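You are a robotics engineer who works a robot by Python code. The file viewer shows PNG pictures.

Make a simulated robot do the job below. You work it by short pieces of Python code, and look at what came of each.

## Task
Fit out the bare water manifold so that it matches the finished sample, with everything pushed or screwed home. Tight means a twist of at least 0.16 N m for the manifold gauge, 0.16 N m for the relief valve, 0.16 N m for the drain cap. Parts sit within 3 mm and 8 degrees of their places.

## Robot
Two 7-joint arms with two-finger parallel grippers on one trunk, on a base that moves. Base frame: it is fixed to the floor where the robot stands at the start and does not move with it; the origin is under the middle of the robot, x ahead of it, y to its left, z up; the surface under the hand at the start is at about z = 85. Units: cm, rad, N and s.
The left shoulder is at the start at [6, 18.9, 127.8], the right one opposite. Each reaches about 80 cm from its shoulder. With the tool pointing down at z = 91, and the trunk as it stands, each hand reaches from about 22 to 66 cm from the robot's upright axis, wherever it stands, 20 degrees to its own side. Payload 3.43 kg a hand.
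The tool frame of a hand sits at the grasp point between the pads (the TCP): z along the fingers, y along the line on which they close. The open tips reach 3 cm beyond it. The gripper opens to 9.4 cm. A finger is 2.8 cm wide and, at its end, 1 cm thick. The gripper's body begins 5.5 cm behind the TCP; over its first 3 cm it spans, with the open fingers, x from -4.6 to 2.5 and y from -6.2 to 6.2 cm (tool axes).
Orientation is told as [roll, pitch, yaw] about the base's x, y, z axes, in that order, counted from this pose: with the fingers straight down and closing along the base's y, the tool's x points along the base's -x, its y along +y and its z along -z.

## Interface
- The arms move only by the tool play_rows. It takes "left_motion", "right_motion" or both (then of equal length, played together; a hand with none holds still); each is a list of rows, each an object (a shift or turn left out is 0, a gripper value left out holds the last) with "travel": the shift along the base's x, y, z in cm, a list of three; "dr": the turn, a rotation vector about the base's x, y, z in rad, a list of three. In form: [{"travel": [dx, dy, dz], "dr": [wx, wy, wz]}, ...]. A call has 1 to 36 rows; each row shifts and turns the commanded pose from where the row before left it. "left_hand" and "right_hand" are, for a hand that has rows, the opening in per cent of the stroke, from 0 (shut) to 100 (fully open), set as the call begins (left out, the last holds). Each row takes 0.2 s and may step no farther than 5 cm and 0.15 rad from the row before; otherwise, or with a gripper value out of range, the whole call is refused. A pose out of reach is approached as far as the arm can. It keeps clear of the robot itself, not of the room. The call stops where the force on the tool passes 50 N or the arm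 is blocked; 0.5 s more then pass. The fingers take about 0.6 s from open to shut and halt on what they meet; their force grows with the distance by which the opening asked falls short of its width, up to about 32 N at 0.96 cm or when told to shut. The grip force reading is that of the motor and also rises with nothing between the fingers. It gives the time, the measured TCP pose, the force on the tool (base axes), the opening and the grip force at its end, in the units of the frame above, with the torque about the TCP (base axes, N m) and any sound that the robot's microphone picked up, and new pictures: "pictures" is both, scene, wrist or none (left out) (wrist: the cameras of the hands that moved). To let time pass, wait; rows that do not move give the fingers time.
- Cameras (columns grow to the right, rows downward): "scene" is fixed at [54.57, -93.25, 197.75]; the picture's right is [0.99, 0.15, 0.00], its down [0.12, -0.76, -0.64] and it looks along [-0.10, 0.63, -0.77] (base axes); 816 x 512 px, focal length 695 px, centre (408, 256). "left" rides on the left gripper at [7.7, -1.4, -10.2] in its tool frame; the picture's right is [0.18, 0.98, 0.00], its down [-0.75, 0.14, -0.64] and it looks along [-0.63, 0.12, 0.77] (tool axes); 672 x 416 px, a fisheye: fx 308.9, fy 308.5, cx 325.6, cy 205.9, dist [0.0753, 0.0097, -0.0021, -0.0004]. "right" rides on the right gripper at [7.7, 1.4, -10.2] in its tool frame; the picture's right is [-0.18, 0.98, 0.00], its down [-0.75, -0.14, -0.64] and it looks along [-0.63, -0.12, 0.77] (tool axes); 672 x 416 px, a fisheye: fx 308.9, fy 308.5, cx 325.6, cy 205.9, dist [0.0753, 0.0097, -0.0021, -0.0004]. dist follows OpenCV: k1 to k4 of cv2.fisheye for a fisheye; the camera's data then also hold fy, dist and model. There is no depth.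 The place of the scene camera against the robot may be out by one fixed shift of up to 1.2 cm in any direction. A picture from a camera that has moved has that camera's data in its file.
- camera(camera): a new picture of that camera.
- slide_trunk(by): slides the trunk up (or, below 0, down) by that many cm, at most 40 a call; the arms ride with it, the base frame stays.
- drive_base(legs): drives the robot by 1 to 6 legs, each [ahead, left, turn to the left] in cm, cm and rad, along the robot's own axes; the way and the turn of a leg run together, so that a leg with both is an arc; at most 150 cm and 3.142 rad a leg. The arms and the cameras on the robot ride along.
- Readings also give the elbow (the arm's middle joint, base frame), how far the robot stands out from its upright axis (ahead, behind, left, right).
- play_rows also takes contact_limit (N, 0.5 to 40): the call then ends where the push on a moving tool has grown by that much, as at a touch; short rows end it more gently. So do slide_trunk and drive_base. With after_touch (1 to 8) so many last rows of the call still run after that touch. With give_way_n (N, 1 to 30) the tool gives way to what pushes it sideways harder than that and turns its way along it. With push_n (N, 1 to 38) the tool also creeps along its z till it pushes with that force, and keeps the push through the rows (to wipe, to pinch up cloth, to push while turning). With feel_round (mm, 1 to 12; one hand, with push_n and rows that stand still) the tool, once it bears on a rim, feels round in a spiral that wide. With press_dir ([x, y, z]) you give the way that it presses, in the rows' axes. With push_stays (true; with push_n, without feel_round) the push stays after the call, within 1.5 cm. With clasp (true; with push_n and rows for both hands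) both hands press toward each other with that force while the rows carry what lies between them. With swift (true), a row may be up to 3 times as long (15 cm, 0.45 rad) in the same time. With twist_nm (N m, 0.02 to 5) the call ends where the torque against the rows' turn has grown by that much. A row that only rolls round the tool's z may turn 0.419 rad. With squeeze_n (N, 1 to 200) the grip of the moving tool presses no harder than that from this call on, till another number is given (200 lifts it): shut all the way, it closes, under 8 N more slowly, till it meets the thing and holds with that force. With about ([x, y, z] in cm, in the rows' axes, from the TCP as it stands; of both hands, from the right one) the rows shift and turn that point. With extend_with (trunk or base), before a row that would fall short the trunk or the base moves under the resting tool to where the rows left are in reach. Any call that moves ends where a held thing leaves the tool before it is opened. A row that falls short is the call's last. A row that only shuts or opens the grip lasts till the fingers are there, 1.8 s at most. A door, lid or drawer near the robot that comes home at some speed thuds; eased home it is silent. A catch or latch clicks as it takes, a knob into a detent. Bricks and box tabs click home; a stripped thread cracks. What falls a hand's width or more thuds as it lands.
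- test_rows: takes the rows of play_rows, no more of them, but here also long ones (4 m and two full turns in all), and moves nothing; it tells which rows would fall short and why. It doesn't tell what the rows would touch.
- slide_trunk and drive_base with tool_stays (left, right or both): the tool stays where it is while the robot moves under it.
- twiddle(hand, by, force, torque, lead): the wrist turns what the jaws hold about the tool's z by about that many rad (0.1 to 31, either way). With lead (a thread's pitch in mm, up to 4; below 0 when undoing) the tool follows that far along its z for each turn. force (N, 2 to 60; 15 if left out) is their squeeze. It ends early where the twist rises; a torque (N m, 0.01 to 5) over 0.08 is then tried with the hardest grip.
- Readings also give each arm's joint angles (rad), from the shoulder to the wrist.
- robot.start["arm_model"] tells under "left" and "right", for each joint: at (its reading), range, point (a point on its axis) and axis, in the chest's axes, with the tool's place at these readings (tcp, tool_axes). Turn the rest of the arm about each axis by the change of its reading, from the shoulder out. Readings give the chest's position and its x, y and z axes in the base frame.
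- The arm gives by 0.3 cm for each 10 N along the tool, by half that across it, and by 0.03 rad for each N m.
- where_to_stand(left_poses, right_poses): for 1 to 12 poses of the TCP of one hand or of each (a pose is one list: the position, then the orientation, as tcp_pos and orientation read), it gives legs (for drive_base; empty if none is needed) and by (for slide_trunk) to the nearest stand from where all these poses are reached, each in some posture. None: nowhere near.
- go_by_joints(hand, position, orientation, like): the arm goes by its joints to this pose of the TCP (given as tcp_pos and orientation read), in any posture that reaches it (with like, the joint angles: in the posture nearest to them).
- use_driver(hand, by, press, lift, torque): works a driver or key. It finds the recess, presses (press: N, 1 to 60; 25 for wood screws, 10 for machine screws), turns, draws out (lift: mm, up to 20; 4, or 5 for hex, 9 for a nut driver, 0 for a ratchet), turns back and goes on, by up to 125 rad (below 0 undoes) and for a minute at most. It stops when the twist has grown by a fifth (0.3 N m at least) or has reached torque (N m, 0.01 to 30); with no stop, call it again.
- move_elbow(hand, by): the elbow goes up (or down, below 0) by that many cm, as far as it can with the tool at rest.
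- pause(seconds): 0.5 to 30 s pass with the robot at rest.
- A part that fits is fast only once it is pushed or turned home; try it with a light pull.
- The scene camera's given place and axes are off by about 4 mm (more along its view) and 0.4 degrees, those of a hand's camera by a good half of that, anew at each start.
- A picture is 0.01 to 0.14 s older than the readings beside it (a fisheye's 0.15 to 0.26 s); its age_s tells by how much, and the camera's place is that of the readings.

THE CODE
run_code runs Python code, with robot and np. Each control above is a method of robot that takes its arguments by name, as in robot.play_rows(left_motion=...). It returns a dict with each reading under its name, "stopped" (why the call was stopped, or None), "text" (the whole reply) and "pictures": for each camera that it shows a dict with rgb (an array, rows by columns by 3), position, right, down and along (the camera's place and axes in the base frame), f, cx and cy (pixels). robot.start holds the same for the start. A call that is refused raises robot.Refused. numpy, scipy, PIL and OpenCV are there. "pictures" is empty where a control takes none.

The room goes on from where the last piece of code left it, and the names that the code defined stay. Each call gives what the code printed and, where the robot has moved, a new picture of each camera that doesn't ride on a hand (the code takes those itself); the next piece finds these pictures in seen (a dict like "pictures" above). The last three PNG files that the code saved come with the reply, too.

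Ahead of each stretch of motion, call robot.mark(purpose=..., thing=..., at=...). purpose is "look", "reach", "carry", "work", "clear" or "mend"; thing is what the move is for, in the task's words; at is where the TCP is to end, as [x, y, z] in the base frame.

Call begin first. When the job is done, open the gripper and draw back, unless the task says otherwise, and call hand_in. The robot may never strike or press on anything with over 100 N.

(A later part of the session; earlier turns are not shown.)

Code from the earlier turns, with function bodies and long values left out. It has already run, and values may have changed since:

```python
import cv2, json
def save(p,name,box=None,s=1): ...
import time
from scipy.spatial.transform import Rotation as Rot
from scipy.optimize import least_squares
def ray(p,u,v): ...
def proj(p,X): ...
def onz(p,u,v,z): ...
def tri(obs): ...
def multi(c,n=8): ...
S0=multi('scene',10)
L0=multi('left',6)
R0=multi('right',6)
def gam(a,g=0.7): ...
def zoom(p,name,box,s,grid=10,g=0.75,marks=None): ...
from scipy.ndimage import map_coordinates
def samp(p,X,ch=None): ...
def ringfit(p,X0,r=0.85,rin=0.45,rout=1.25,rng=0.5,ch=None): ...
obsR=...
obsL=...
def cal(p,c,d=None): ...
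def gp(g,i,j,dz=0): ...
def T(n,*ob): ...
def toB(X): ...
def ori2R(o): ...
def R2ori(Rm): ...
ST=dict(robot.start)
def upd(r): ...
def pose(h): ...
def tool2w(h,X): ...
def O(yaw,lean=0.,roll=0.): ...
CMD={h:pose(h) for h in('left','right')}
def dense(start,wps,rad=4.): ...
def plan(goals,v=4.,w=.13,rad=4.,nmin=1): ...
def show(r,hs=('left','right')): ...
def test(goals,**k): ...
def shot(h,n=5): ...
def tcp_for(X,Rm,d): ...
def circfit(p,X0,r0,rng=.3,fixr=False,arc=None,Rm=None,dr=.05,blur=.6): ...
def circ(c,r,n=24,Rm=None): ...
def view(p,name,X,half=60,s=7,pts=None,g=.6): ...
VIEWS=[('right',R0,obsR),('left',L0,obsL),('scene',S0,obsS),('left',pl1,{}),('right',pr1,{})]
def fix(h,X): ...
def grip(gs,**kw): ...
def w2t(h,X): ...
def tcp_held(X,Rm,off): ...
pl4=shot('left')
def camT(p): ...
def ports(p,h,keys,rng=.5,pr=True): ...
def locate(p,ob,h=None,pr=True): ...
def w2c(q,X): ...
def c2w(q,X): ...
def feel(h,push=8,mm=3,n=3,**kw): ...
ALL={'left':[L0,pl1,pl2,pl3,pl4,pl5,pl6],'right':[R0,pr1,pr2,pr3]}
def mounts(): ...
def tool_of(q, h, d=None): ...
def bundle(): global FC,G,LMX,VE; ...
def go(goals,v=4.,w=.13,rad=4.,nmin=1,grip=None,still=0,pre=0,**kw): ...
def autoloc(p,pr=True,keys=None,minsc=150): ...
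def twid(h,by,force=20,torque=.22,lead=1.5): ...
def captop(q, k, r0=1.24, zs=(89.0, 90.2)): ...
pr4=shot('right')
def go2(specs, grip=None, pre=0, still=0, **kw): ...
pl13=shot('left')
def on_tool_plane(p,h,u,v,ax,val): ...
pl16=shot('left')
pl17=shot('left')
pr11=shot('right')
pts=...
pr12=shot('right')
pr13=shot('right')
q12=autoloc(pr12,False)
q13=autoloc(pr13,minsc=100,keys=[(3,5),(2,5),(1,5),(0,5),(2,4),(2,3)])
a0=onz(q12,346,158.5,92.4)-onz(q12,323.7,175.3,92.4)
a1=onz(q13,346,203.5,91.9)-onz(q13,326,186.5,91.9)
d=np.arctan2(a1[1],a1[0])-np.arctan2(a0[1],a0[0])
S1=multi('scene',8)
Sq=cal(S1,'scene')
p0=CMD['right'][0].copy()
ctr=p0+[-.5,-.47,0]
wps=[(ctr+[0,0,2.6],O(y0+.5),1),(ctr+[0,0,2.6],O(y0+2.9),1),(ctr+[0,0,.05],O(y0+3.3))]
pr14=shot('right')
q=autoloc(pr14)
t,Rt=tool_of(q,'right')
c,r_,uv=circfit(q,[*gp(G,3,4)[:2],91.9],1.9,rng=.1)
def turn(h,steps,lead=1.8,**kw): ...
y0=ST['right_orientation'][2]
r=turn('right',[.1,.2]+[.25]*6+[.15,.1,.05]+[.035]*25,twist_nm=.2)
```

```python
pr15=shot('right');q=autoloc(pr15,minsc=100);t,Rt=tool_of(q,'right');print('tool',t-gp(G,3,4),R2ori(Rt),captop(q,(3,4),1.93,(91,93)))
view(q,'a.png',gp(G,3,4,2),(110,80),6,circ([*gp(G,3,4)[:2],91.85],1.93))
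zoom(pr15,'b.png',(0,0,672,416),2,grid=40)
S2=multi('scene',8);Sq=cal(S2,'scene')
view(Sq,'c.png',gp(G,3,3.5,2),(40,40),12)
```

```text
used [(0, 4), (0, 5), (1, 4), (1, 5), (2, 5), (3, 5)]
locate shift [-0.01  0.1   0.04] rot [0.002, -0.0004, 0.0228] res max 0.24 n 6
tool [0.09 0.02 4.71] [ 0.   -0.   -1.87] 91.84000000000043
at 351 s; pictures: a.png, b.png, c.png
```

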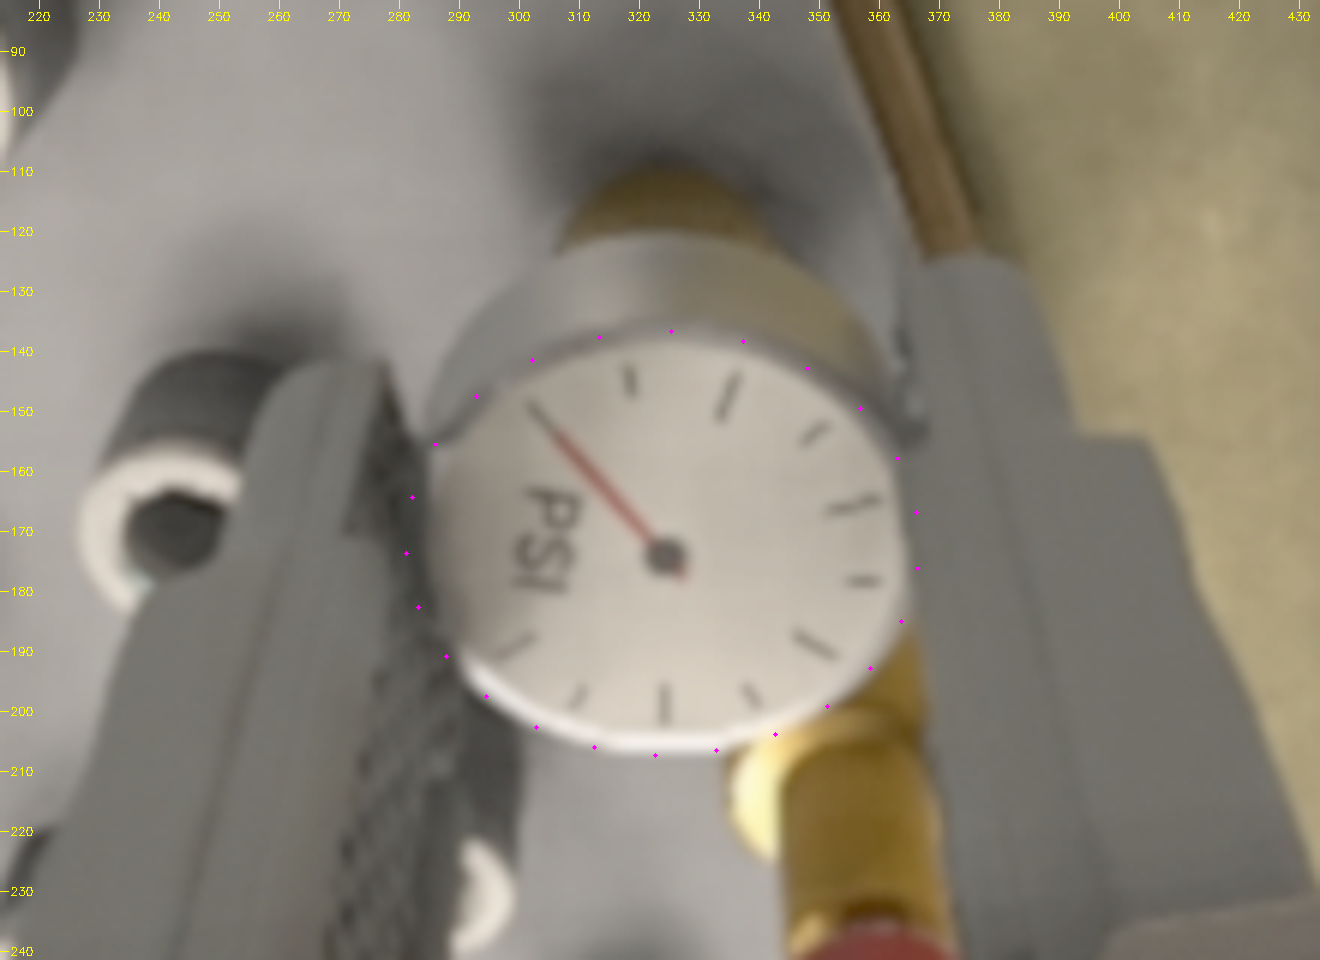

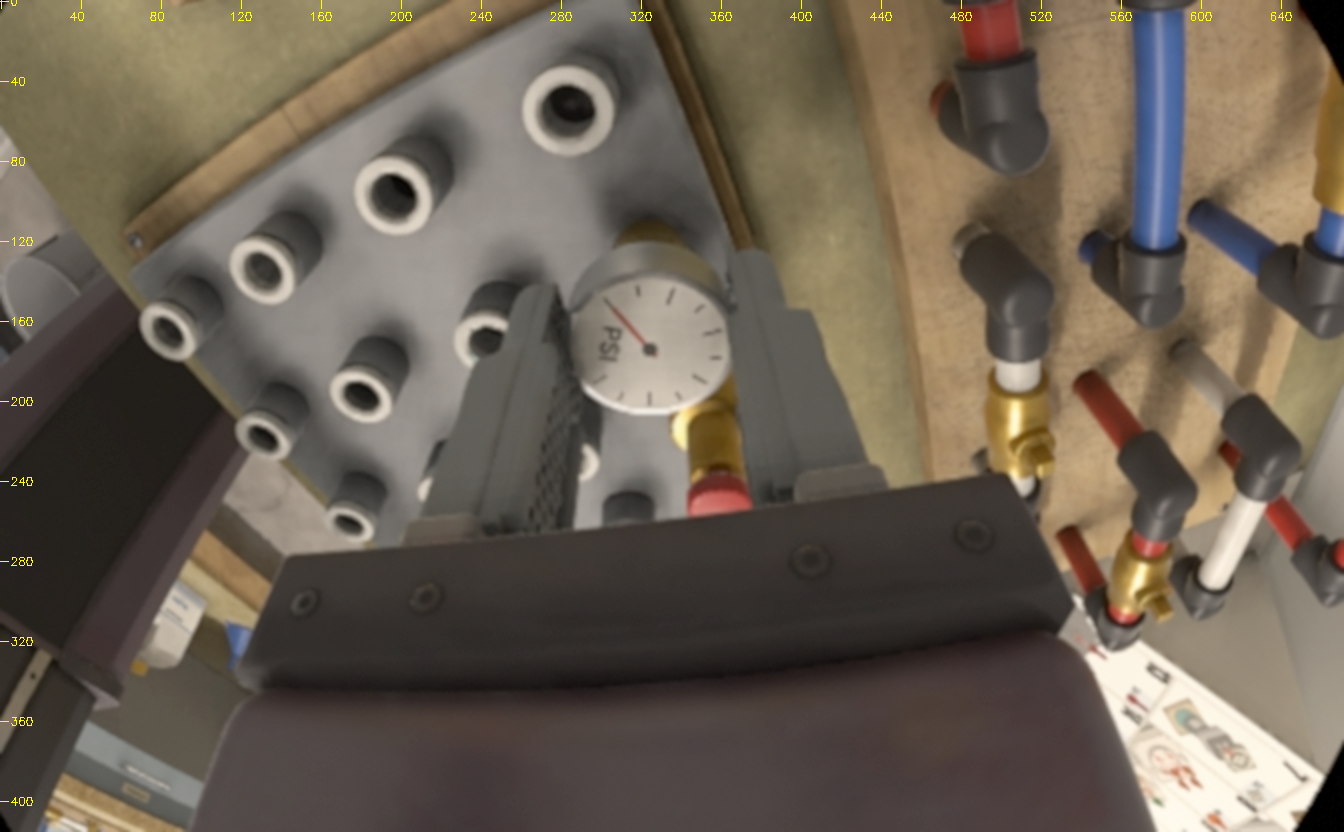

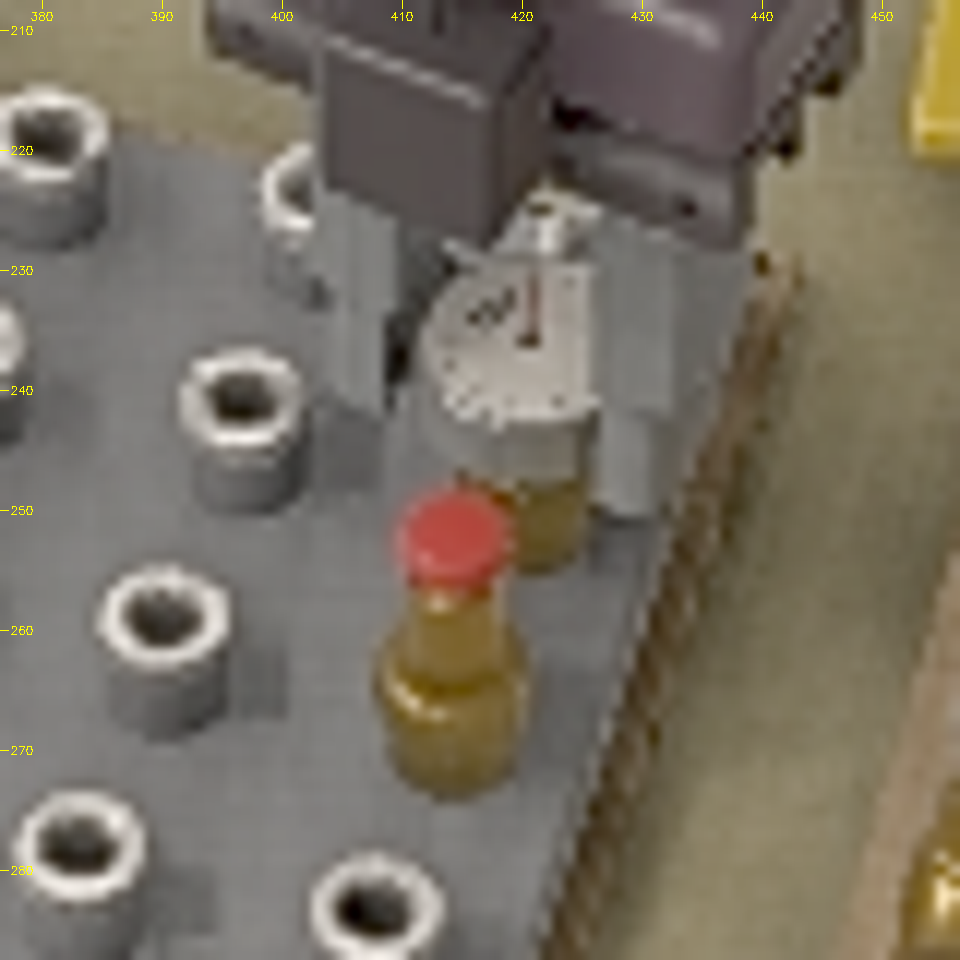

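```python
y0=ST['right_orientation'][2]
r=turn('right',[.035]*17,twist_nm=.2)
print('turned',(y0-ST['right_orientation'][2])%(2*np.pi))
```

```text
t 354.8 stopped: None
  right [43.27 -2.12 93.41] [0.004, -0.002, -2.496] F [-1.4, -2.0, 1.1] M [0.01, 0.18, 0.07] w 3.9 gf 17.7 err [0. 0. 0.] j [-0.42  0.79  0.62  1.35 -0.01  0.38  2.93]
  TEXT: right joints allow a turn about the tool's z of: [0.0, -5.934]
turned 0.6000000000000001
at 355 s; pictures: scene
```

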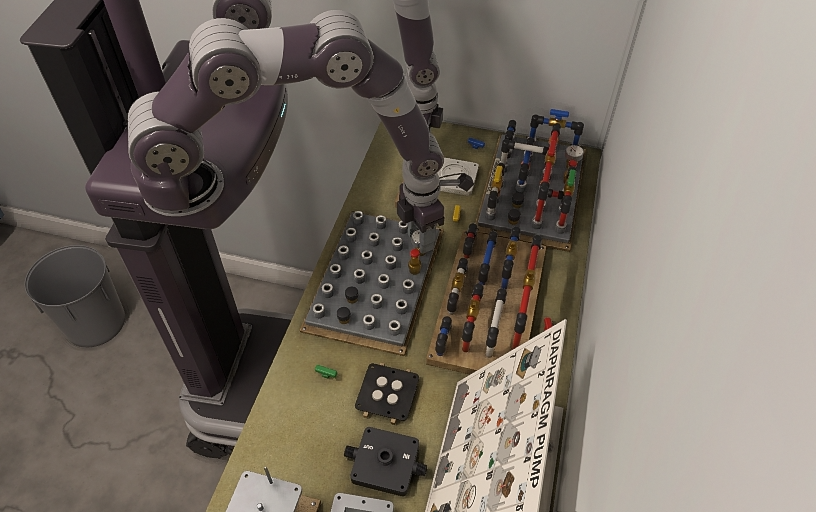

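```python
y0=ST['right_orientation'][2]
go({'right':[(CMD['right'][0]+[.05,.05,0],O(y0+1.5))]},w=.145,grip={'right':4.7},pre=3)
grip({'right':0},squeeze_n=25)
y0=ST['right_orientation'][2]
r=turn('right',[.025]*36,twist_nm=.21)
print('turned',(y0-ST['right_orientation'][2])%(2*np.pi))
```

```text
t 358.2 stopped: None
  right [43.6  -1.95 93.52] [-0.001, 0.005, -0.99] F [1.0, -0.8, -0.7] M [0.0, -0.02, -0.01] w 4.7 gf 0.0 err [0.28 0.12 0.11] j [-0.42  0.79  0.61  1.35  0.01  0.39  1.4 ]
  TEXT: right joints allow a turn about the tool's z of: [1.571, -4.363]
t 359.0 stopped: None
  right [43.53 -2.   93.54] [-0.002, 0.003, -0.99] F [-1.7, -2.0, 0.6] M [-0.04, 0.1, -0.01] w 3.83 gf 23.0 err [0.21 0.07 0.13] j [-0.42  0.79  0.62  1.35  0.01  0.39  1.41]
  TEXT: right joints allow a turn about the tool's z of: [1.571, -4.363]
t 367.2 stopped: None
  right [43.56 -1.98 93.51] [-0.002, -0.002, -1.885] F [-2.8, -2.4, 0.3] M [-0.01, 0.15, 0.16] w 3.83 gf 22.7 err [0. 0. 0.] j [-0.42  0.79  0.61  1.35 -0.    0.38  2.31]
  TEXT: right joints allow a turn about the tool's z of: [0.698, -5.236]
turned 0.895
at 367 s; pictures: scene
```

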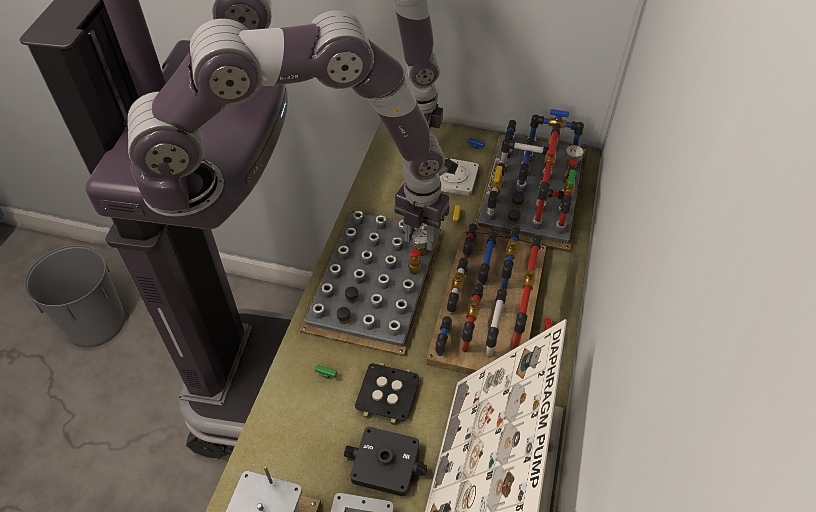

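```python
y0=ST['right_orientation'][2]
r=turn('right',[.025]*25,twist_nm=.08)
print('turned',(y0-ST['right_orientation'][2])%(2*np.pi))
print([robot.pause(seconds=.5)['right_moment'] for _ in range(3)])
```

```text
t 369.8 stopped: stopped in row 7 (right hand): the torque grew by the amount asked; the commanded pose is now the measured one
  right [43.53 -2.04 93.44] [-0.001, 0.002, -2.037] F [-0.8, 1.3, 0.1] M [0.04, -0.08, -0.13] w 3.84 gf 22.0 err [0. 0. 0.] j [-0.42  0.79  0.61  1.35  0.01  0.38  2.45]
  TEXT: right joints allow a turn about the tool's z of: [0.524, -5.411] | stopped in row 7 (right hand): the torque grew by the amount asked; the commanded pose is now the measured one
turned 0.1519999999999999
[[0.05, -0.04, -0.15], [0.05, -0.07, -0.15], [0.04, -0.06, -0.17]]
at 371 s; pictures: scene
```

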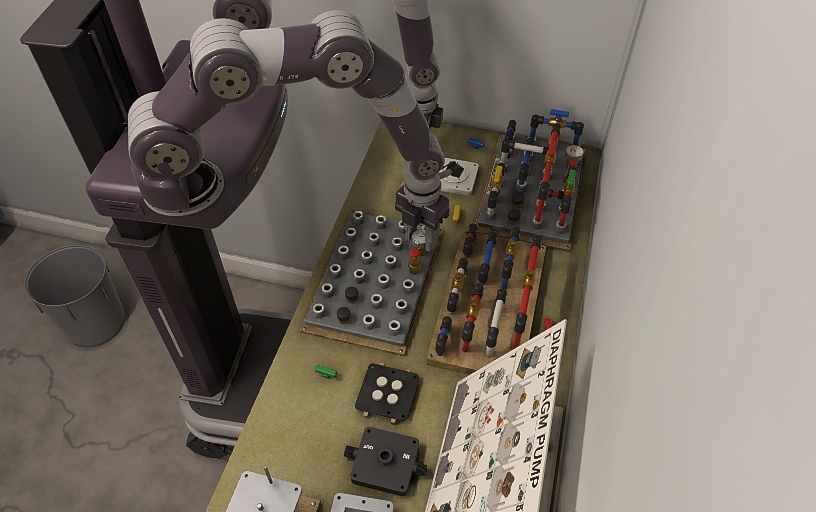

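```python
for k in range(4):
    r=turn('right',[.02,.02,0,0])
    if r['right_moment'][2]>.21: break
```

```text
t 372.7 stopped: None
  right [43.53 -2.04 93.44] [-0.002, 0.002, -2.062] F [-2.9, 0.2, -0.9] M [0.0, -0.06, 0.2] w 3.85 gf 22.4 err [0. 0. 0.] j [-0.42  0.79  0.61  1.35  0.01  0.38  2.48]
  TEXT: right joints allow a turn about the tool's z of: [0.524, -5.411]
t 373.6 stopped: None
  right [43.54 -2.04 93.44] [-0.001, -0.004, -2.103] F [-2.8, 1.7, 0.3] M [0.02, -0.04, 0.25] w 3.85 gf 22.4 err [0. 0. 0.] j [-0.42  0.8   0.61  1.35  0.    0.39  2.52]
  TEXT: right joints allow a turn about the tool's z of: [0.349, -5.411]
at 374 s; pictures: scene
```

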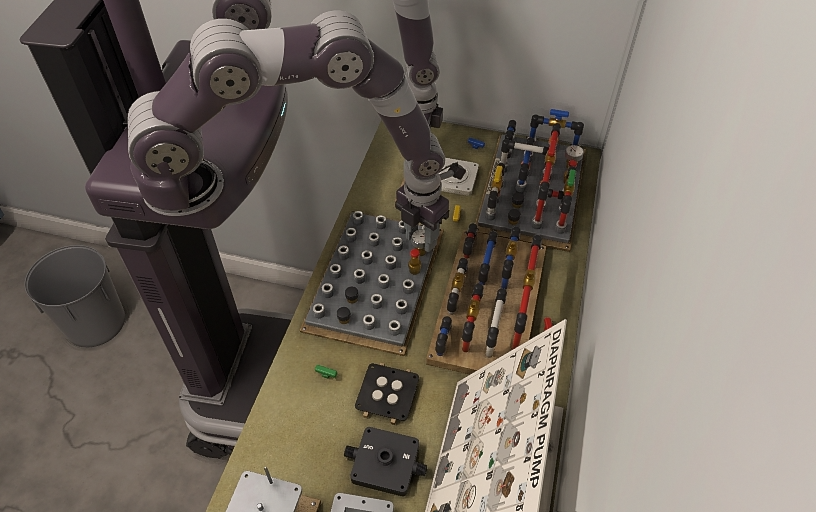

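```python
robot.mark(purpose='mend',thing='relief valve',at=[*gp(G,3,3)[:2],91.4])
p0=CMD['right'][0].copy();d=gp(G,3,3)-gp(G,3,4);Rr=O(-1.45)
wps=[(p0+[0,0,3.6],None,1.2),(p0+d+[0,0,3.6],Rr,1.2),(p0+d+[0,0,1],Rr)]
go({'right':wps},v=1.5,grip={'right':4.6},pre=3)
pr16=shot('right');q=autoloc(pr16,minsc=100);t,Rt=tool_of(q,'right');print('tool',t-gp(G,3,3),captop(q,(3,3),.87,(92,93.4)),captop(q,(3,4),1.93,(91,93)))
dd=np.array([*gp(G,3,3)[:2],91.45])-t
zoom(pr16,'a.png',(0,0,672,416),2,grid=40,marks=proj(q,circ(gp(G,3,3,3.79),.87)))
```

```text
t 377.2 stopped: None
  right [43.03 -7.12 94.46] [-0.006, 0.004, -1.461] F [0.6, -0.4, -1.0] M [0.01, -0.01, 0.04] w 4.62 gf 0.2 err [-0.   -0.11  0.02] j [-0.31  0.71  0.65  1.44  0.01  0.34  1.76]
  TEXT: right joints allow a turn about the tool's z of: [1.222, -4.712]
used [(0, 1), (0, 2), (0, 3), (0, 4), (1, 2), (1, 3), (1, 4), (2, 4), (3, 2)]
locate shift [0.19 0.03 0.18] rot [0.0004, -0.0006, -0.0003] res max 0.16 n 9
tool [0.27 0.14 5.89] 93.35000000000069 91.52000000000027
at 377 s; pictures: scene, a.png
```

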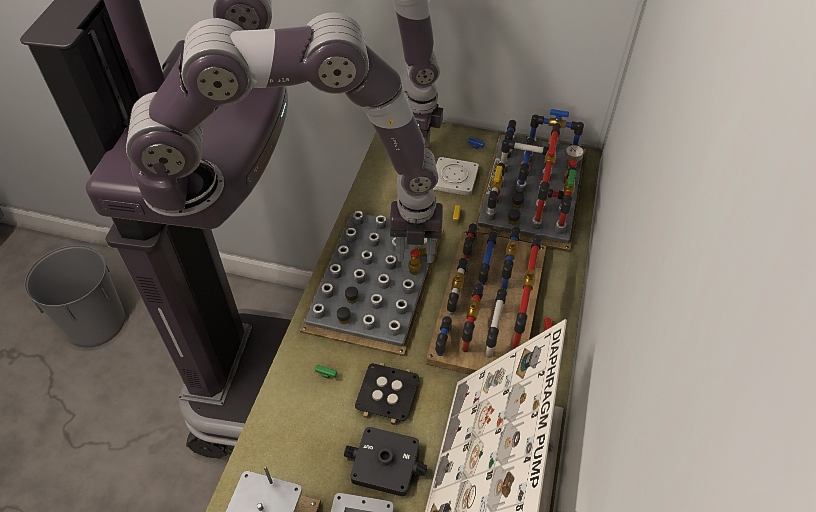

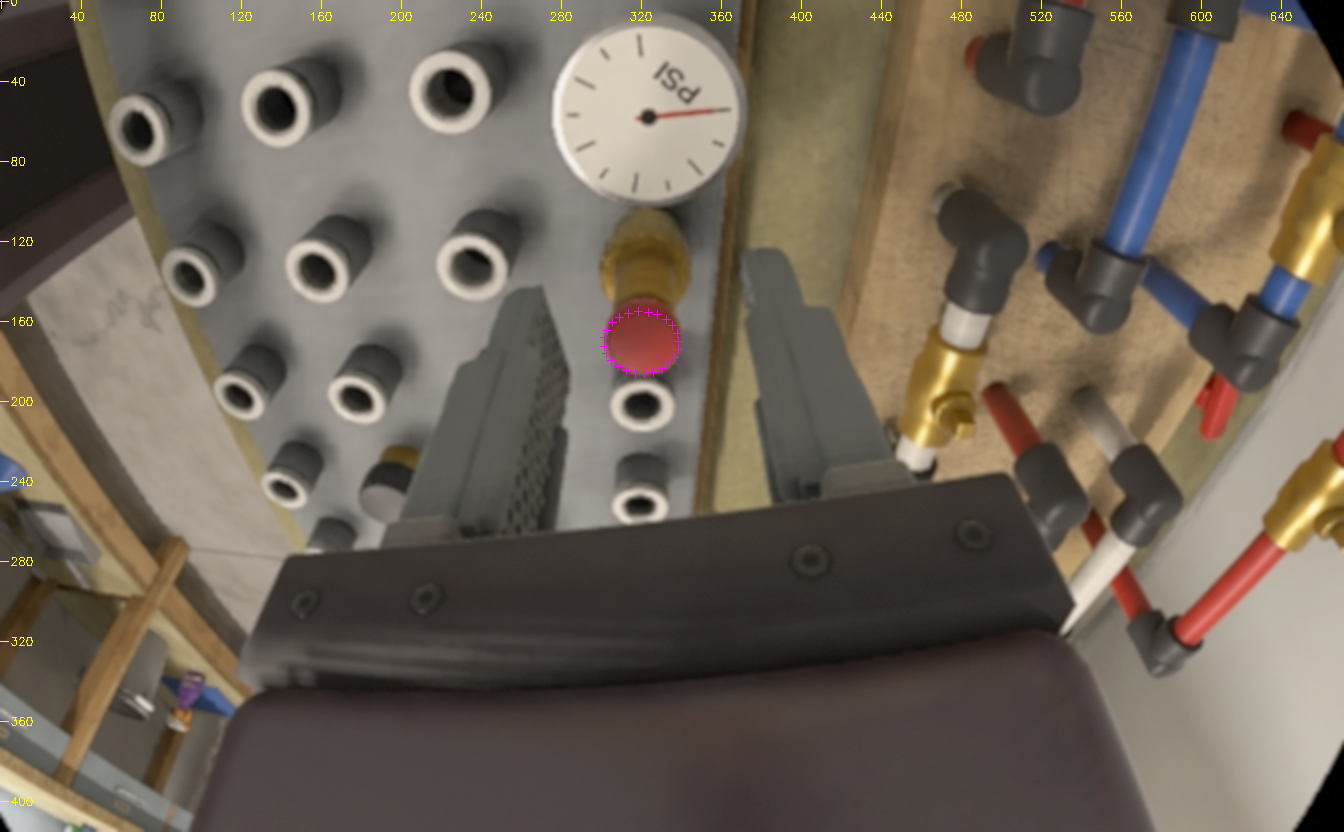

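```python
go({'right':[(CMD['right'][0]+dd*[.85,.85,1],None)]},v=.8,grip={'right':3.4},still=1)
grip({'right':0},squeeze_n=200)
y0=ST['right_orientation'][2]
for k in range(6):
    r=turn('right',[.02,.02,0,0])
    if r['right_moment'][2]>.21: break
print('turned',y0-ST['right_orientation'][2])
```

```text
t 378.7 stopped: None
  right [42.82 -7.09 91.38] [-0.001, 0.003, -1.463] F [0.0, -0.4, -0.1] M [-0.02, 0.02, 0.01] w 3.43 gf 0.0 err [0.02 0.04 0.17] j [-0.31  0.79  0.67  1.39  0.01  0.28  1.76]
  TEXT: right joints allow a turn about the tool's z of: [1.222, -4.712]
t 379.3 stopped: None
  right [43.04 -7.11 91.19] [0.001, 0.001, -1.463] F [2.9, -1.0, -0.4] M [-0.03, -0.03, 0.01] w 2.54 gf 32.4 err [ 0.24  0.02 -0.02] j [-0.31  0.79  0.67  1.39  0.01  0.28  1.76]
  TEXT: right joints allow a turn about the tool's z of: [1.222, -4.712]
t 380.2 stopped: None
  right [43.03 -7.09 91.18] [0.005, 0.002, -1.487] F [2.1, -0.6, 1.5] M [-0.02, -0.04, 0.26] w 2.54 gf 31.7 err [0. 0. 0.] j [-0.31  0.79  0.67  1.39  0.    0.28  1.79]
  TEXT: right joints allow a turn about the tool's z of: [1.222, -4.712]
turned 0.02400000000000002
at 380 s; pictures: scene
```

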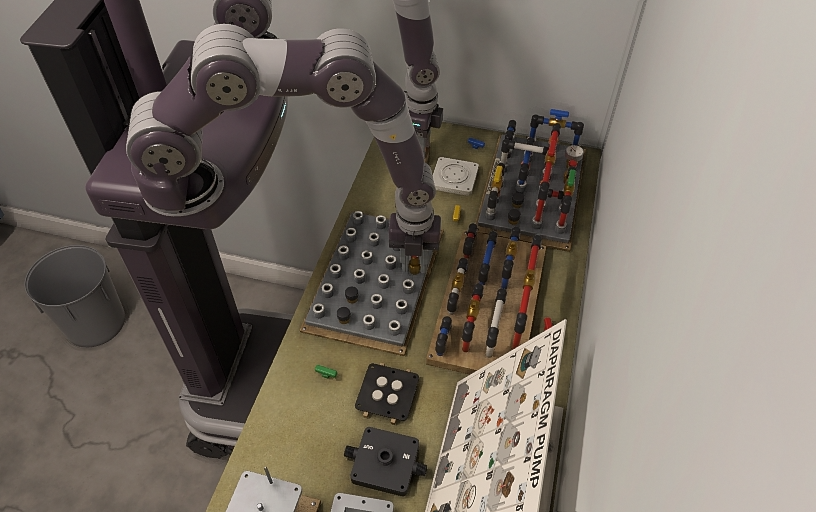

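```python
for p in(pr15,pr16): ALL['right'].append(p);VIEWS.append(('right',p,p['ob']))
bundle()
VW={'S':cal(S0,'scene'),'R0':locate(R0,obsR,'right',False),'L0':locate(L0,obsL,'left',False)}
for nm,p in dict(r11=pr11,r13=pr13,r15=pr15,r16=pr16,l13=pl13,l16=pl16,l4=pl4,r4=pr4).items(): VW[nm]=locate(p,p['ob'],pr=False)
VW['l17']=cal(pl17,'left')
EY=np.array([-np.sin(G[3]),np.cos(G[3]),0]);EX=np.array([np.cos(G[3]),np.sin(G[3]),0]);EZ=np.array([0,0,1.])
BR={'bs':dict(c=[50.9,-22.85,90.1],L=5,v=0),'wv':dict(c=[52.1,-10.9,90.1],L=10,v=1),'rs':dict(c=[53.3,1.05,90.1],L=5,v=0),
'rv':dict(c=[55.8,-18.8,92.6],L=10,v=1),'b2':dict(c=[57.5,-1.9,90.1],L=10,v=0),'w2':dict(c=[60.3,-19.3,92.6],L=10,v=0),'bv':dict(c=[62,-2.4,92.6],L=10,v=1),'rl':dict(c=[65.3,-12.2,95.1],L=20,v=1)}
def skel(b,c=None,e=None,zb=86.85):
    c=np.array(b['c'] if c is None else c,float);e=EY if e is None else e;P_=[c+e*s for s in np.linspace(-b['L']/2,b['L']/2,int(b['L'])+1)]
    for s in(-1,1): P_+=[[*(c+e*s*b['L']/2)[:2],z] for z in np.linspace(zb,c[2],4)]
    if b['v']: P_+=[c+[0,0,2.1]]
    return np.array(P_)
def over(q,name,box,s,pts):
    zoom(q,name,box,s,grid=20,marks=proj(q,pts))
pts=np.vstack([skel(b) for b in BR.values()])
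over(VW['l16'],'a.png',(430,20,672,416),3.2,pts);over(VW['r16'],'b.png',(430,0,672,350),3.5,pts);over(VW['l13'],'c.png',(0,0,230,260),4.5,pts)
```

```text
G [35.3485, -8.7078, 88.7835, -0.1017] sd [0.0304, 0.0285, 0.0861, 0.0012] rms 0.62 max 5.9 fing [1.43 2.92]
left [-0.06 -0.17  0.04] [-0.18 -0.11 -0.16] sd [0.03 0.06 0.07]
right [ 0.06 -0.18  0.21] [ 0.   -0.04 -0.12] sd [0.03 0.06 0.07]
scene [0.93 0.39 0.56] [-0.04 -0.09 -0.18] sd [0.35 0.29 0.21]
Traceback (most recent call last):
  File "code53", line 5, in <module>
    for nm,p in dict(r11=pr11,r13=pr13,r15=pr15,r16=pr16,l13=pl13,l16=pl16,l4=pl4,r4=pr4).items(): VW[nm]=locate(p,p['ob'],pr=False)
                                                                                                                   ~^^^^^^
KeyError: 'ob'
at 380 s; pictures: none, as the robot has not moved
```

```python
pl4['ob']=[v[2] for v in VIEWS if v[1] is pl4][0]
for nm,p in dict(r11=pr11,r13=pr13,r15=pr15,r16=pr16,l13=pl13,l16=pl16,l4=pl4,r4=pr4).items(): VW[nm]=locate(p,p['ob'],pr=False)
VW['l17']=cal(pl17,'left')
EY=np.array([-np.sin(G[3]),np.cos(G[3]),0]);EX=np.array([np.cos(G[3]),np.sin(G[3]),0]);EZ=np.array([0,0,1.])
BR={'bs':dict(c=[50.9,-22.85,90.1],L=5,v=0),'wv':dict(c=[52.1,-10.9,90.1],L=10,v=1),'rs':dict(c=[53.3,1.05,90.1],L=5,v=0),
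'rv':dict(c=[55.8,-18.8,92.6],L=10,v=1),'b2':dict(c=[57.5,-1.9,90.1],L=10,v=0),'w2':dict(c=[60.3,-19.3,92.6],L=10,v=0),'bv':dict(c=[62,-2.4,92.6],L=10,v=1),'rl':dict(c=[65.3,-12.2,95.1],L=20,v=1)}
def skel(b,c=None,e=None,zb=86.85):
    c=np.array(b['c'] if c is None else c,float);e=EY if e is None else e;P_=[c+e*s for s in np.linspace(-b['L']/2,b['L']/2,int(b['L'])+1)]
    for s in(-1,1): P_+=[[*(c+e*s*b['L']/2)[:2],z] for z in np.linspace(zb,c[2],4)]
    if b['v']: P_+=[c+[0,0,2.1]]
    return np.array(P_)
def over(q,name,box,s,pts):
    zoom(q,name,box,s,grid=20,marks=proj(q,pts))
pts=np.vstack([skel(b) for b in BR.values()])
over(VW['l16'],'a.png',(430,20,672,416),3.2,pts);over(VW['r16'],'b.png',(430,0,672,350),3.5,pts);over(VW['l13'],'c.png',(0,0,230,260),4.5,pts)
```

```text
at 380 s; pictures: a.png, b.png, c.png
```

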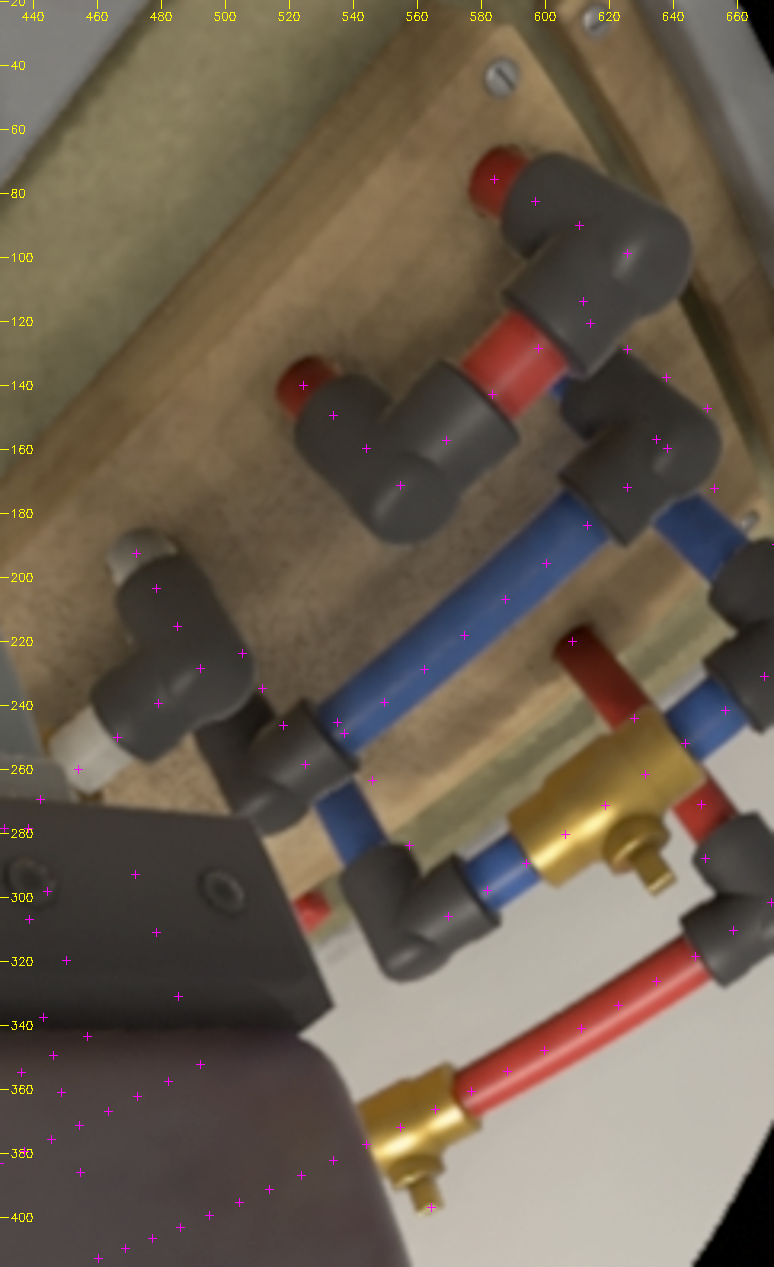

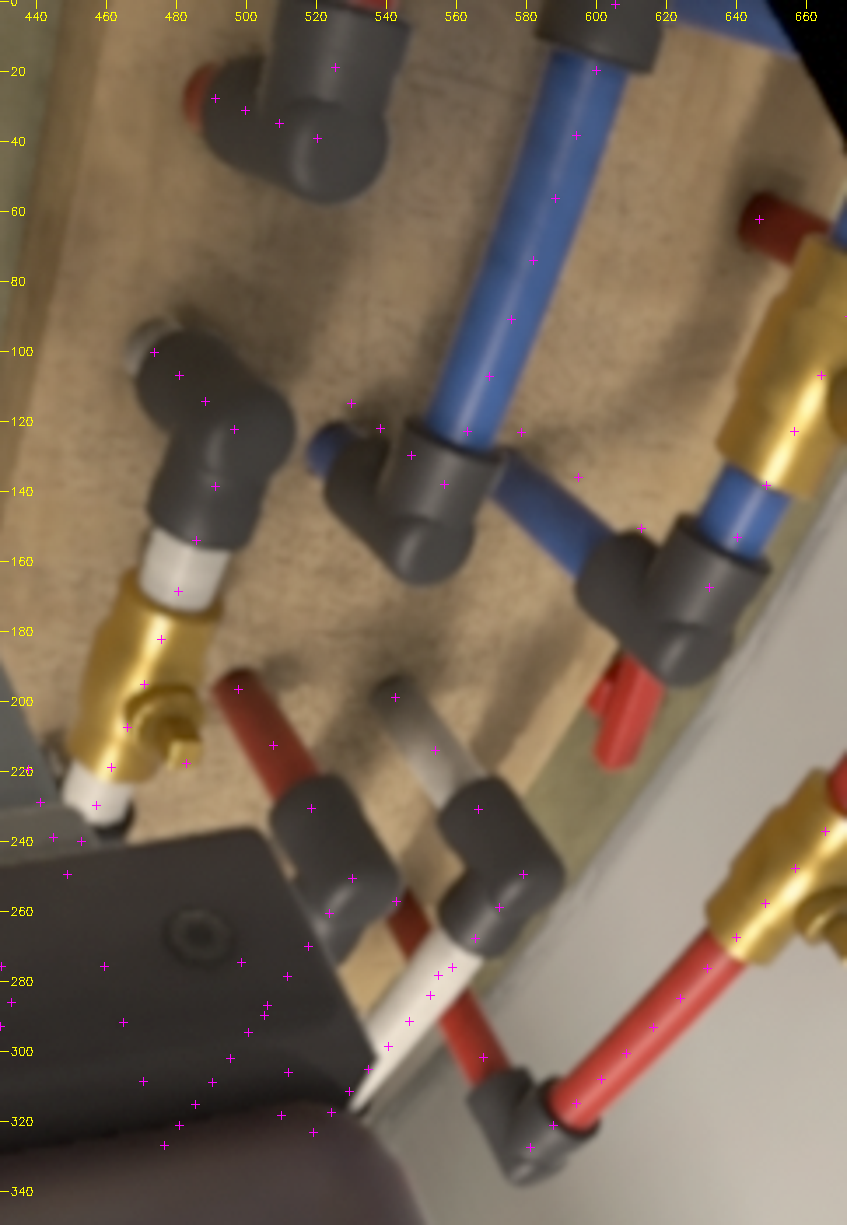

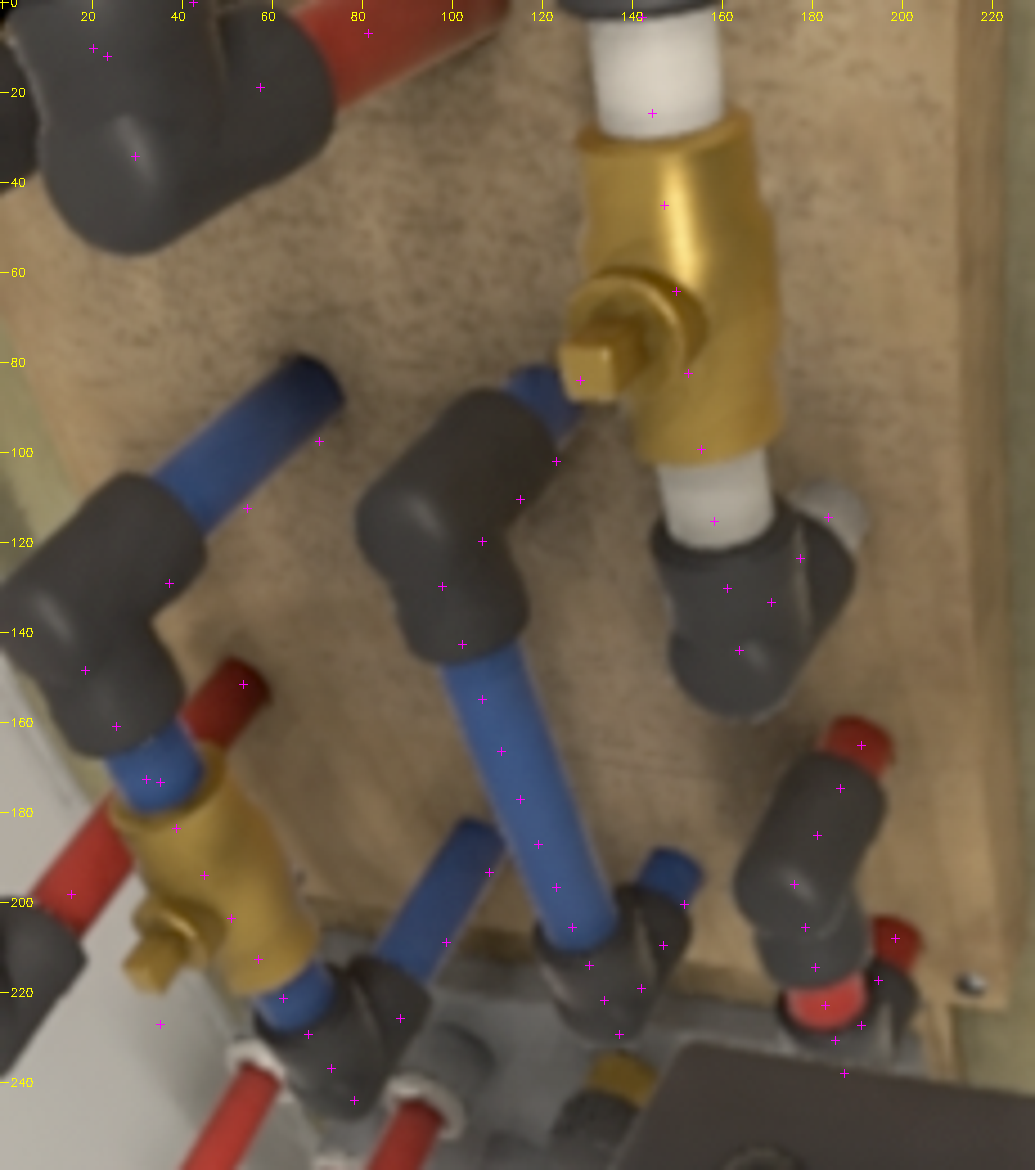

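```python
DIM=dict(rp=.6,re=.85,le=1.75,rv=.85,lv=2.0)
def prims(b,c,Rb,D=None,legs=None):
    # bridge frame: e=Rb[:,1] along the crossbar, u=Rb[:,2] up. returns cylinders, spheres, circles
    D=D or DIM;e=Rb[:,1];u=Rb[:,2];L_=b['L']/2;cy=[];sp=[];ci=[];leg=legs or b.get('leg',3.25)
    for s in(-1,1):
        k=c+s*L_*e
        cy+=[(k,k-s*D['le']*e,D['re']),(k,k-D['le']*u,D['re']),(k-D['le']*u,k-leg*u,D['rp'])];sp.append((k,D['re']))
        ci+=[(k-s*D['le']*e,e,D['re']),(k-s*D['le']*e,e,D['rp']),(k-D['le']*u,u,D['re'])]
        if b['v']:
            cy+=[(c+s*D['lv']*e,k-s*D['le']*e,D['rp']),(c+s*1.2*e,c+s*D['lv']*e,D['rv'])];ci+=[(c+s*D['lv']*e,e,D['rv']),(c+s*D['lv']*e,e,D['rp'])]
    if not b['v']: cy.append((c-(L_-D['le'])*e,c+(L_-D['le'])*e,D['rp']))
    occ=[(c-1.2*e,c+1.2*e,.95),(c,c+1.3*u,.56),(c,c+2.15*u,.35)] if b['v'] else []
    return cy,sp,ci,occ
def edgepts(o,pr):
    cy,sp,ci,_=pr;P_=[];T_=[]
    for A,B,r in cy:
        a=B-A;l=np.linalg.norm(a);a=a/l;w=o-A;w=w-(w@a)*a;d=np.linalg.norm(w);n1=w/d;n2=np.cross(a,n1);cs=min(r/d,.999);sn=np.sqrt(1-cs*cs)
        m=max(int(round(l/.3)),1) if False else 6
        ss=(np.arange(m)+.5)/m*l
        for sg in(-1,1): P_.append(A+ss[:,None]*a+r*(cs*n1+sg*sn*n2));T_.append(np.tile(a,(m,1)))
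    th=np.linspace(0,2*np.pi,20,endpoint=False)
    def ring(C,n,r):
        x=np.cross(n,[.31,.53,.79]);x/=np.linalg.norm(x);y=np.cross(n,x)
        P_.append(C+r*(np.cos(th)[:,None]*x+np.sin(th)[:,None]*y));T_.append(-np.sin(th)[:,None]*x+np.cos(th)[:,None]*y)
    for C,r in sp:
        n=o-C;d=np.linalg.norm(n);n/=d;ring(C+n*r*r/d,n,r*np.sqrt(1-r*r/d/d))
    for C,n,r in ci: ring(C,n,r)
    return np.vstack(P_),np.vstack(T_)
def visible(o,P_,prs):
    d=o-P_;dist=np.linalg.norm(d,axis=1);d=d/dist[:,None];ok=np.ones(len(P_),bool)
    ts=np.r_[np.arange(.06,3,.08),np.arange(3,14,.2)];X=P_[:,None]+ts[None,:,None]*d[:,None]
    for cy,sp,ci,occ in prs:
        for A,B,r in cy+occ:
            a=B-A;l=np.linalg.norm(a);a=a/l;s=(X-A)@a;rr=np.linalg.norm(X-A-s[...,None]*a,axis=-1);ok&=~((s>-.0)&(s<l)&(rr<r-.02)).any(1)
        for C,r in sp: ok&=~(np.linalg.norm(X-C,axis=-1)<r-.02).any(1)
    return ok
def gmask(q,h,w):
    m=np.zeros(q['rgb'].shape[:2],np.uint8)
    if h=='scene': return m
    poly=[(150,228),(510,272),(570,416),(70,416),(115,295)] if h=='left' else [(505,234),(140,275),(85,416),(590,416),(540,300)]
    cv2.fillConvexPoly(m,np.array(poly,np.int32),1);t,Rt=tool_of(q,h)
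    for s in(-1,1):
        for sec in([(0,3.02),(1.05,3.02),(0,0),(1.05,0)],[(-.3,.2),(1.55,.2),(-.3,-6),(1.9,-6)]):
            B=np.array([[x,s*(w/2+y),z] for x in(-1.45,1.45) for y,z in sec]);cv2.fillConvexPoly(m,cv2.convexHull(np.round(proj(q,t+B@Rt.T)).astype(np.int32)),1)
    m=cv2.dilate(m,np.ones((3,3),np.uint8));yy,xx=np.mgrid[:416,:672];m[np.hypot(xx-326,yy-206)>372]=1;m[:2]=1;m[-2:]=1;m[:,:2]=1;m[:,-2:]=1
    return m
def search(img,uv,nrm,k):
    ss=np.arange(-k-1,k+1.01,.25);X=uv[:,None]+ss[None,:,None]*nrm[:,None]
    v=np.stack([map_coordinates(img[...,i],[X[...,1],X[...,0]],order=1,mode='nearest') for i in range(3)],-1)
    g=np.linalg.norm(v[:,8:]-v[:,:-8],axis=-1);sm=ss[4:-4];j=np.argmax(g*np.exp(-.5*(sm/(k*.9))**2),1)
    j2=j.copy()
    for _ in range(6):
        up=np.clip(j2+1,0,len(sm)-1);dn=np.clip(j2-1,0,len(sm)-1);I=np.arange(len(j));j2=np.where(g[I,up]>g[I,j2],up,np.where(g[I,dn]>g[I,j2],dn,j2))
    good=(j2>0)&(j2<len(sm)-1);return sm[j2],g[np.arange(len(j)),j2]*good
def fitmodel(model,x0,sig,views,others=(),ks=(5,3,2,1.5),gmin=14,pr=True):
    # model(x)->prims ; views: list of (cam, mask)
    x=np.array(x0,float);x0=x.copy();imgs=[cv2.GaussianBlur(q['rgb'].astype(np.float32),(0,0),.5) for q,m in views]
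    for k in ks:
        data=[]
        for (q,m),img in zip(views,imgs):
            pm=model(x);P_,T_=edgepts(q['position'],pm);uv=proj(q,P_);tv=proj(q,P_+.01*T_)-uv;tv/=np.linalg.norm(tv,axis=1)[:,None]+1e-12;nr=np.stack([-tv[:,1],tv[:,0]],1)
            H,W=m.shape;ins=(uv[:,0]>1)&(uv[:,0]<W-2)&(uv[:,1]>1)&(uv[:,1]<H-2)&((P_-q['position'])@q['along']>0);ins[ins]&=m[np.round(uv[ins,1]).astype(int),np.round(uv[ins,0]).astype(int)]==0
            if ins.sum()==0: data.append(None);continue
            ins[ins]&=visible(q['position'],P_[ins],[pm,*others]);idx=np.where(ins)[0]
            if len(idx)==0: data.append(None);continue
            kk=k if q.get('model') else min(k,2)
            off,g=search(img,uv[idx],nr[idx],kk);ok=g>gmin;idx=idx[ok];data.append((idx,uv[idx]+off[ok,None]*nr[idx],nr[idx],np.minimum(g[ok]/50,1)**.5))
        def res(x):
            pm=model(x);r=[]
            for (q,m),d in zip(views,data):
                if d is None: continue
                P_,_=edgepts(q['position'],pm);r.append(((proj(q,P_[d[0]])-d[1])*d[2]).sum(1)*d[3]/.5)
            return np.concatenate(r+[(x-x0)/sig])
        o=least_squares(res,x,loss='cauchy',f_scale=max(1,k/2),x_scale=sig,max_nfev=15);x=o.x
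    sd=np.sqrt(np.diag(np.linalg.inv(o.jac.T@o.jac)))
    if pr: print('fit',np.round(x,3).tolist(),'sd',np.round(sd,3).tolist(),'n',[0 if d is None else len(d[0]) for d in data],'med',np.median(np.abs(o.fun)).round(2))
    return x
def RB(yaw,tx=0,ty=0): return Rot.from_euler('z',yaw).as_matrix()@Rot.from_rotvec([tx,ty,0]).as_matrix()
def drawfit(q,m,pms,name,X=None,half=(130,110),s=5,box=None):
    pts=[]
    for pm in pms:
        P_,_=edgepts(q['position'],pm);pts.append(P_[visible(q['position'],P_,pms)])
    pts=np.vstack(pts)
    if box is not None: X=q['position']+10*ray(q,(box[0]+box[2])/2,(box[1]+box[3])/2);half=((box[2]-box[0])/2,(box[3]-box[1])/2)
    view(q,name,X,half,s,pts,g=.75)
WD={'R0':9.4,'L0':9.4,'r11':3.83,'r13':8.8,'r15':3.9,'r16':4.62,'l13':2.51,'l16':3.98,'l4':2.46,'r4':2.49,'l17':3.27}
MV={k:(VW[k],gmask(VW[k],'left' if k[0] in'lL' else 'right',WD[k])) for k in WD}
BR['b2']['c']=[57.45,-2.9,90.1];BR['bv']['c']=[61.9,-3.45,92.6]
for b in BR.values(): b['leg']=b['c'][2]-86.85
t0=time.time()
for nm,b in BR.items():
    oth=[prims(o,np.array(o['c']),RB(G[3])) for k,o in BR.items() if k!=nm]
    print(nm,end=' ');x=fitmodel(lambda x:prims(b,x[:3],RB(G[3])),b['c'],np.array([.3,.3,.3]),[MV[k] for k in('R0','L0','r11','r13','r15','r16','l13','l16','l4')],oth);b['c']=x
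print(time.time()-t0)
pms=[prims(o,np.array(o['c']),RB(G[3])) for o in BR.values()]
drawfit(*MV['l16'],pms,'a.png',box=(430,50,672,416),s=3.3);drawfit(*MV['l13'],pms,'b.png',box=(0,0,230,260),s=4.5)
```

```text
bs fit [50.91, -22.858, 89.862] sd [0.008, 0.011, 0.013] n [111, 118, 101, 70, 0, 0, 0, 0, 33] med 0.92
wv fit [52.052, -10.91, 89.96] sd [0.004, 0.006, 0.007] n [84, 66, 53, 110, 87, 69, 83, 37, 128] med 0.92
rs fit [53.299, 0.997, 89.87] sd [0.007, 0.006, 0.011] n [82, 89, 29, 16, 40, 27, 84, 65, 93] med 0.81
rv fit [55.71, -18.765, 92.461] sd [0.006, 0.007, 0.009] n [175, 118, 89, 132, 128, 27, 19, 0, 16] med 0.94
b2 fit [57.345, -2.941, 89.893] sd [0.007, 0.006, 0.009] n [0, 58, 0, 38, 52, 80, 111, 82, 86] med 0.89
w2 fit [60.087, -19.222, 92.495] sd [0.014, 0.017, 0.014] n [56, 59, 30, 25, 89, 56, 7, 0, 0] med 0.95
bv fit [61.725, -3.347, 92.433] sd [0.008, 0.005, 0.007] n [0, 4, 0, 14, 44, 76, 141, 114, 139] med 1.02
rl fit [65.234, -12.216, 95.082] sd [0.012, 0.009, 0.009] n [1, 0, 0, 0, 31, 104, 22, 69, 10] med 0.98
27.794283390045166
at 380 s; pictures: a.png, b.png
```

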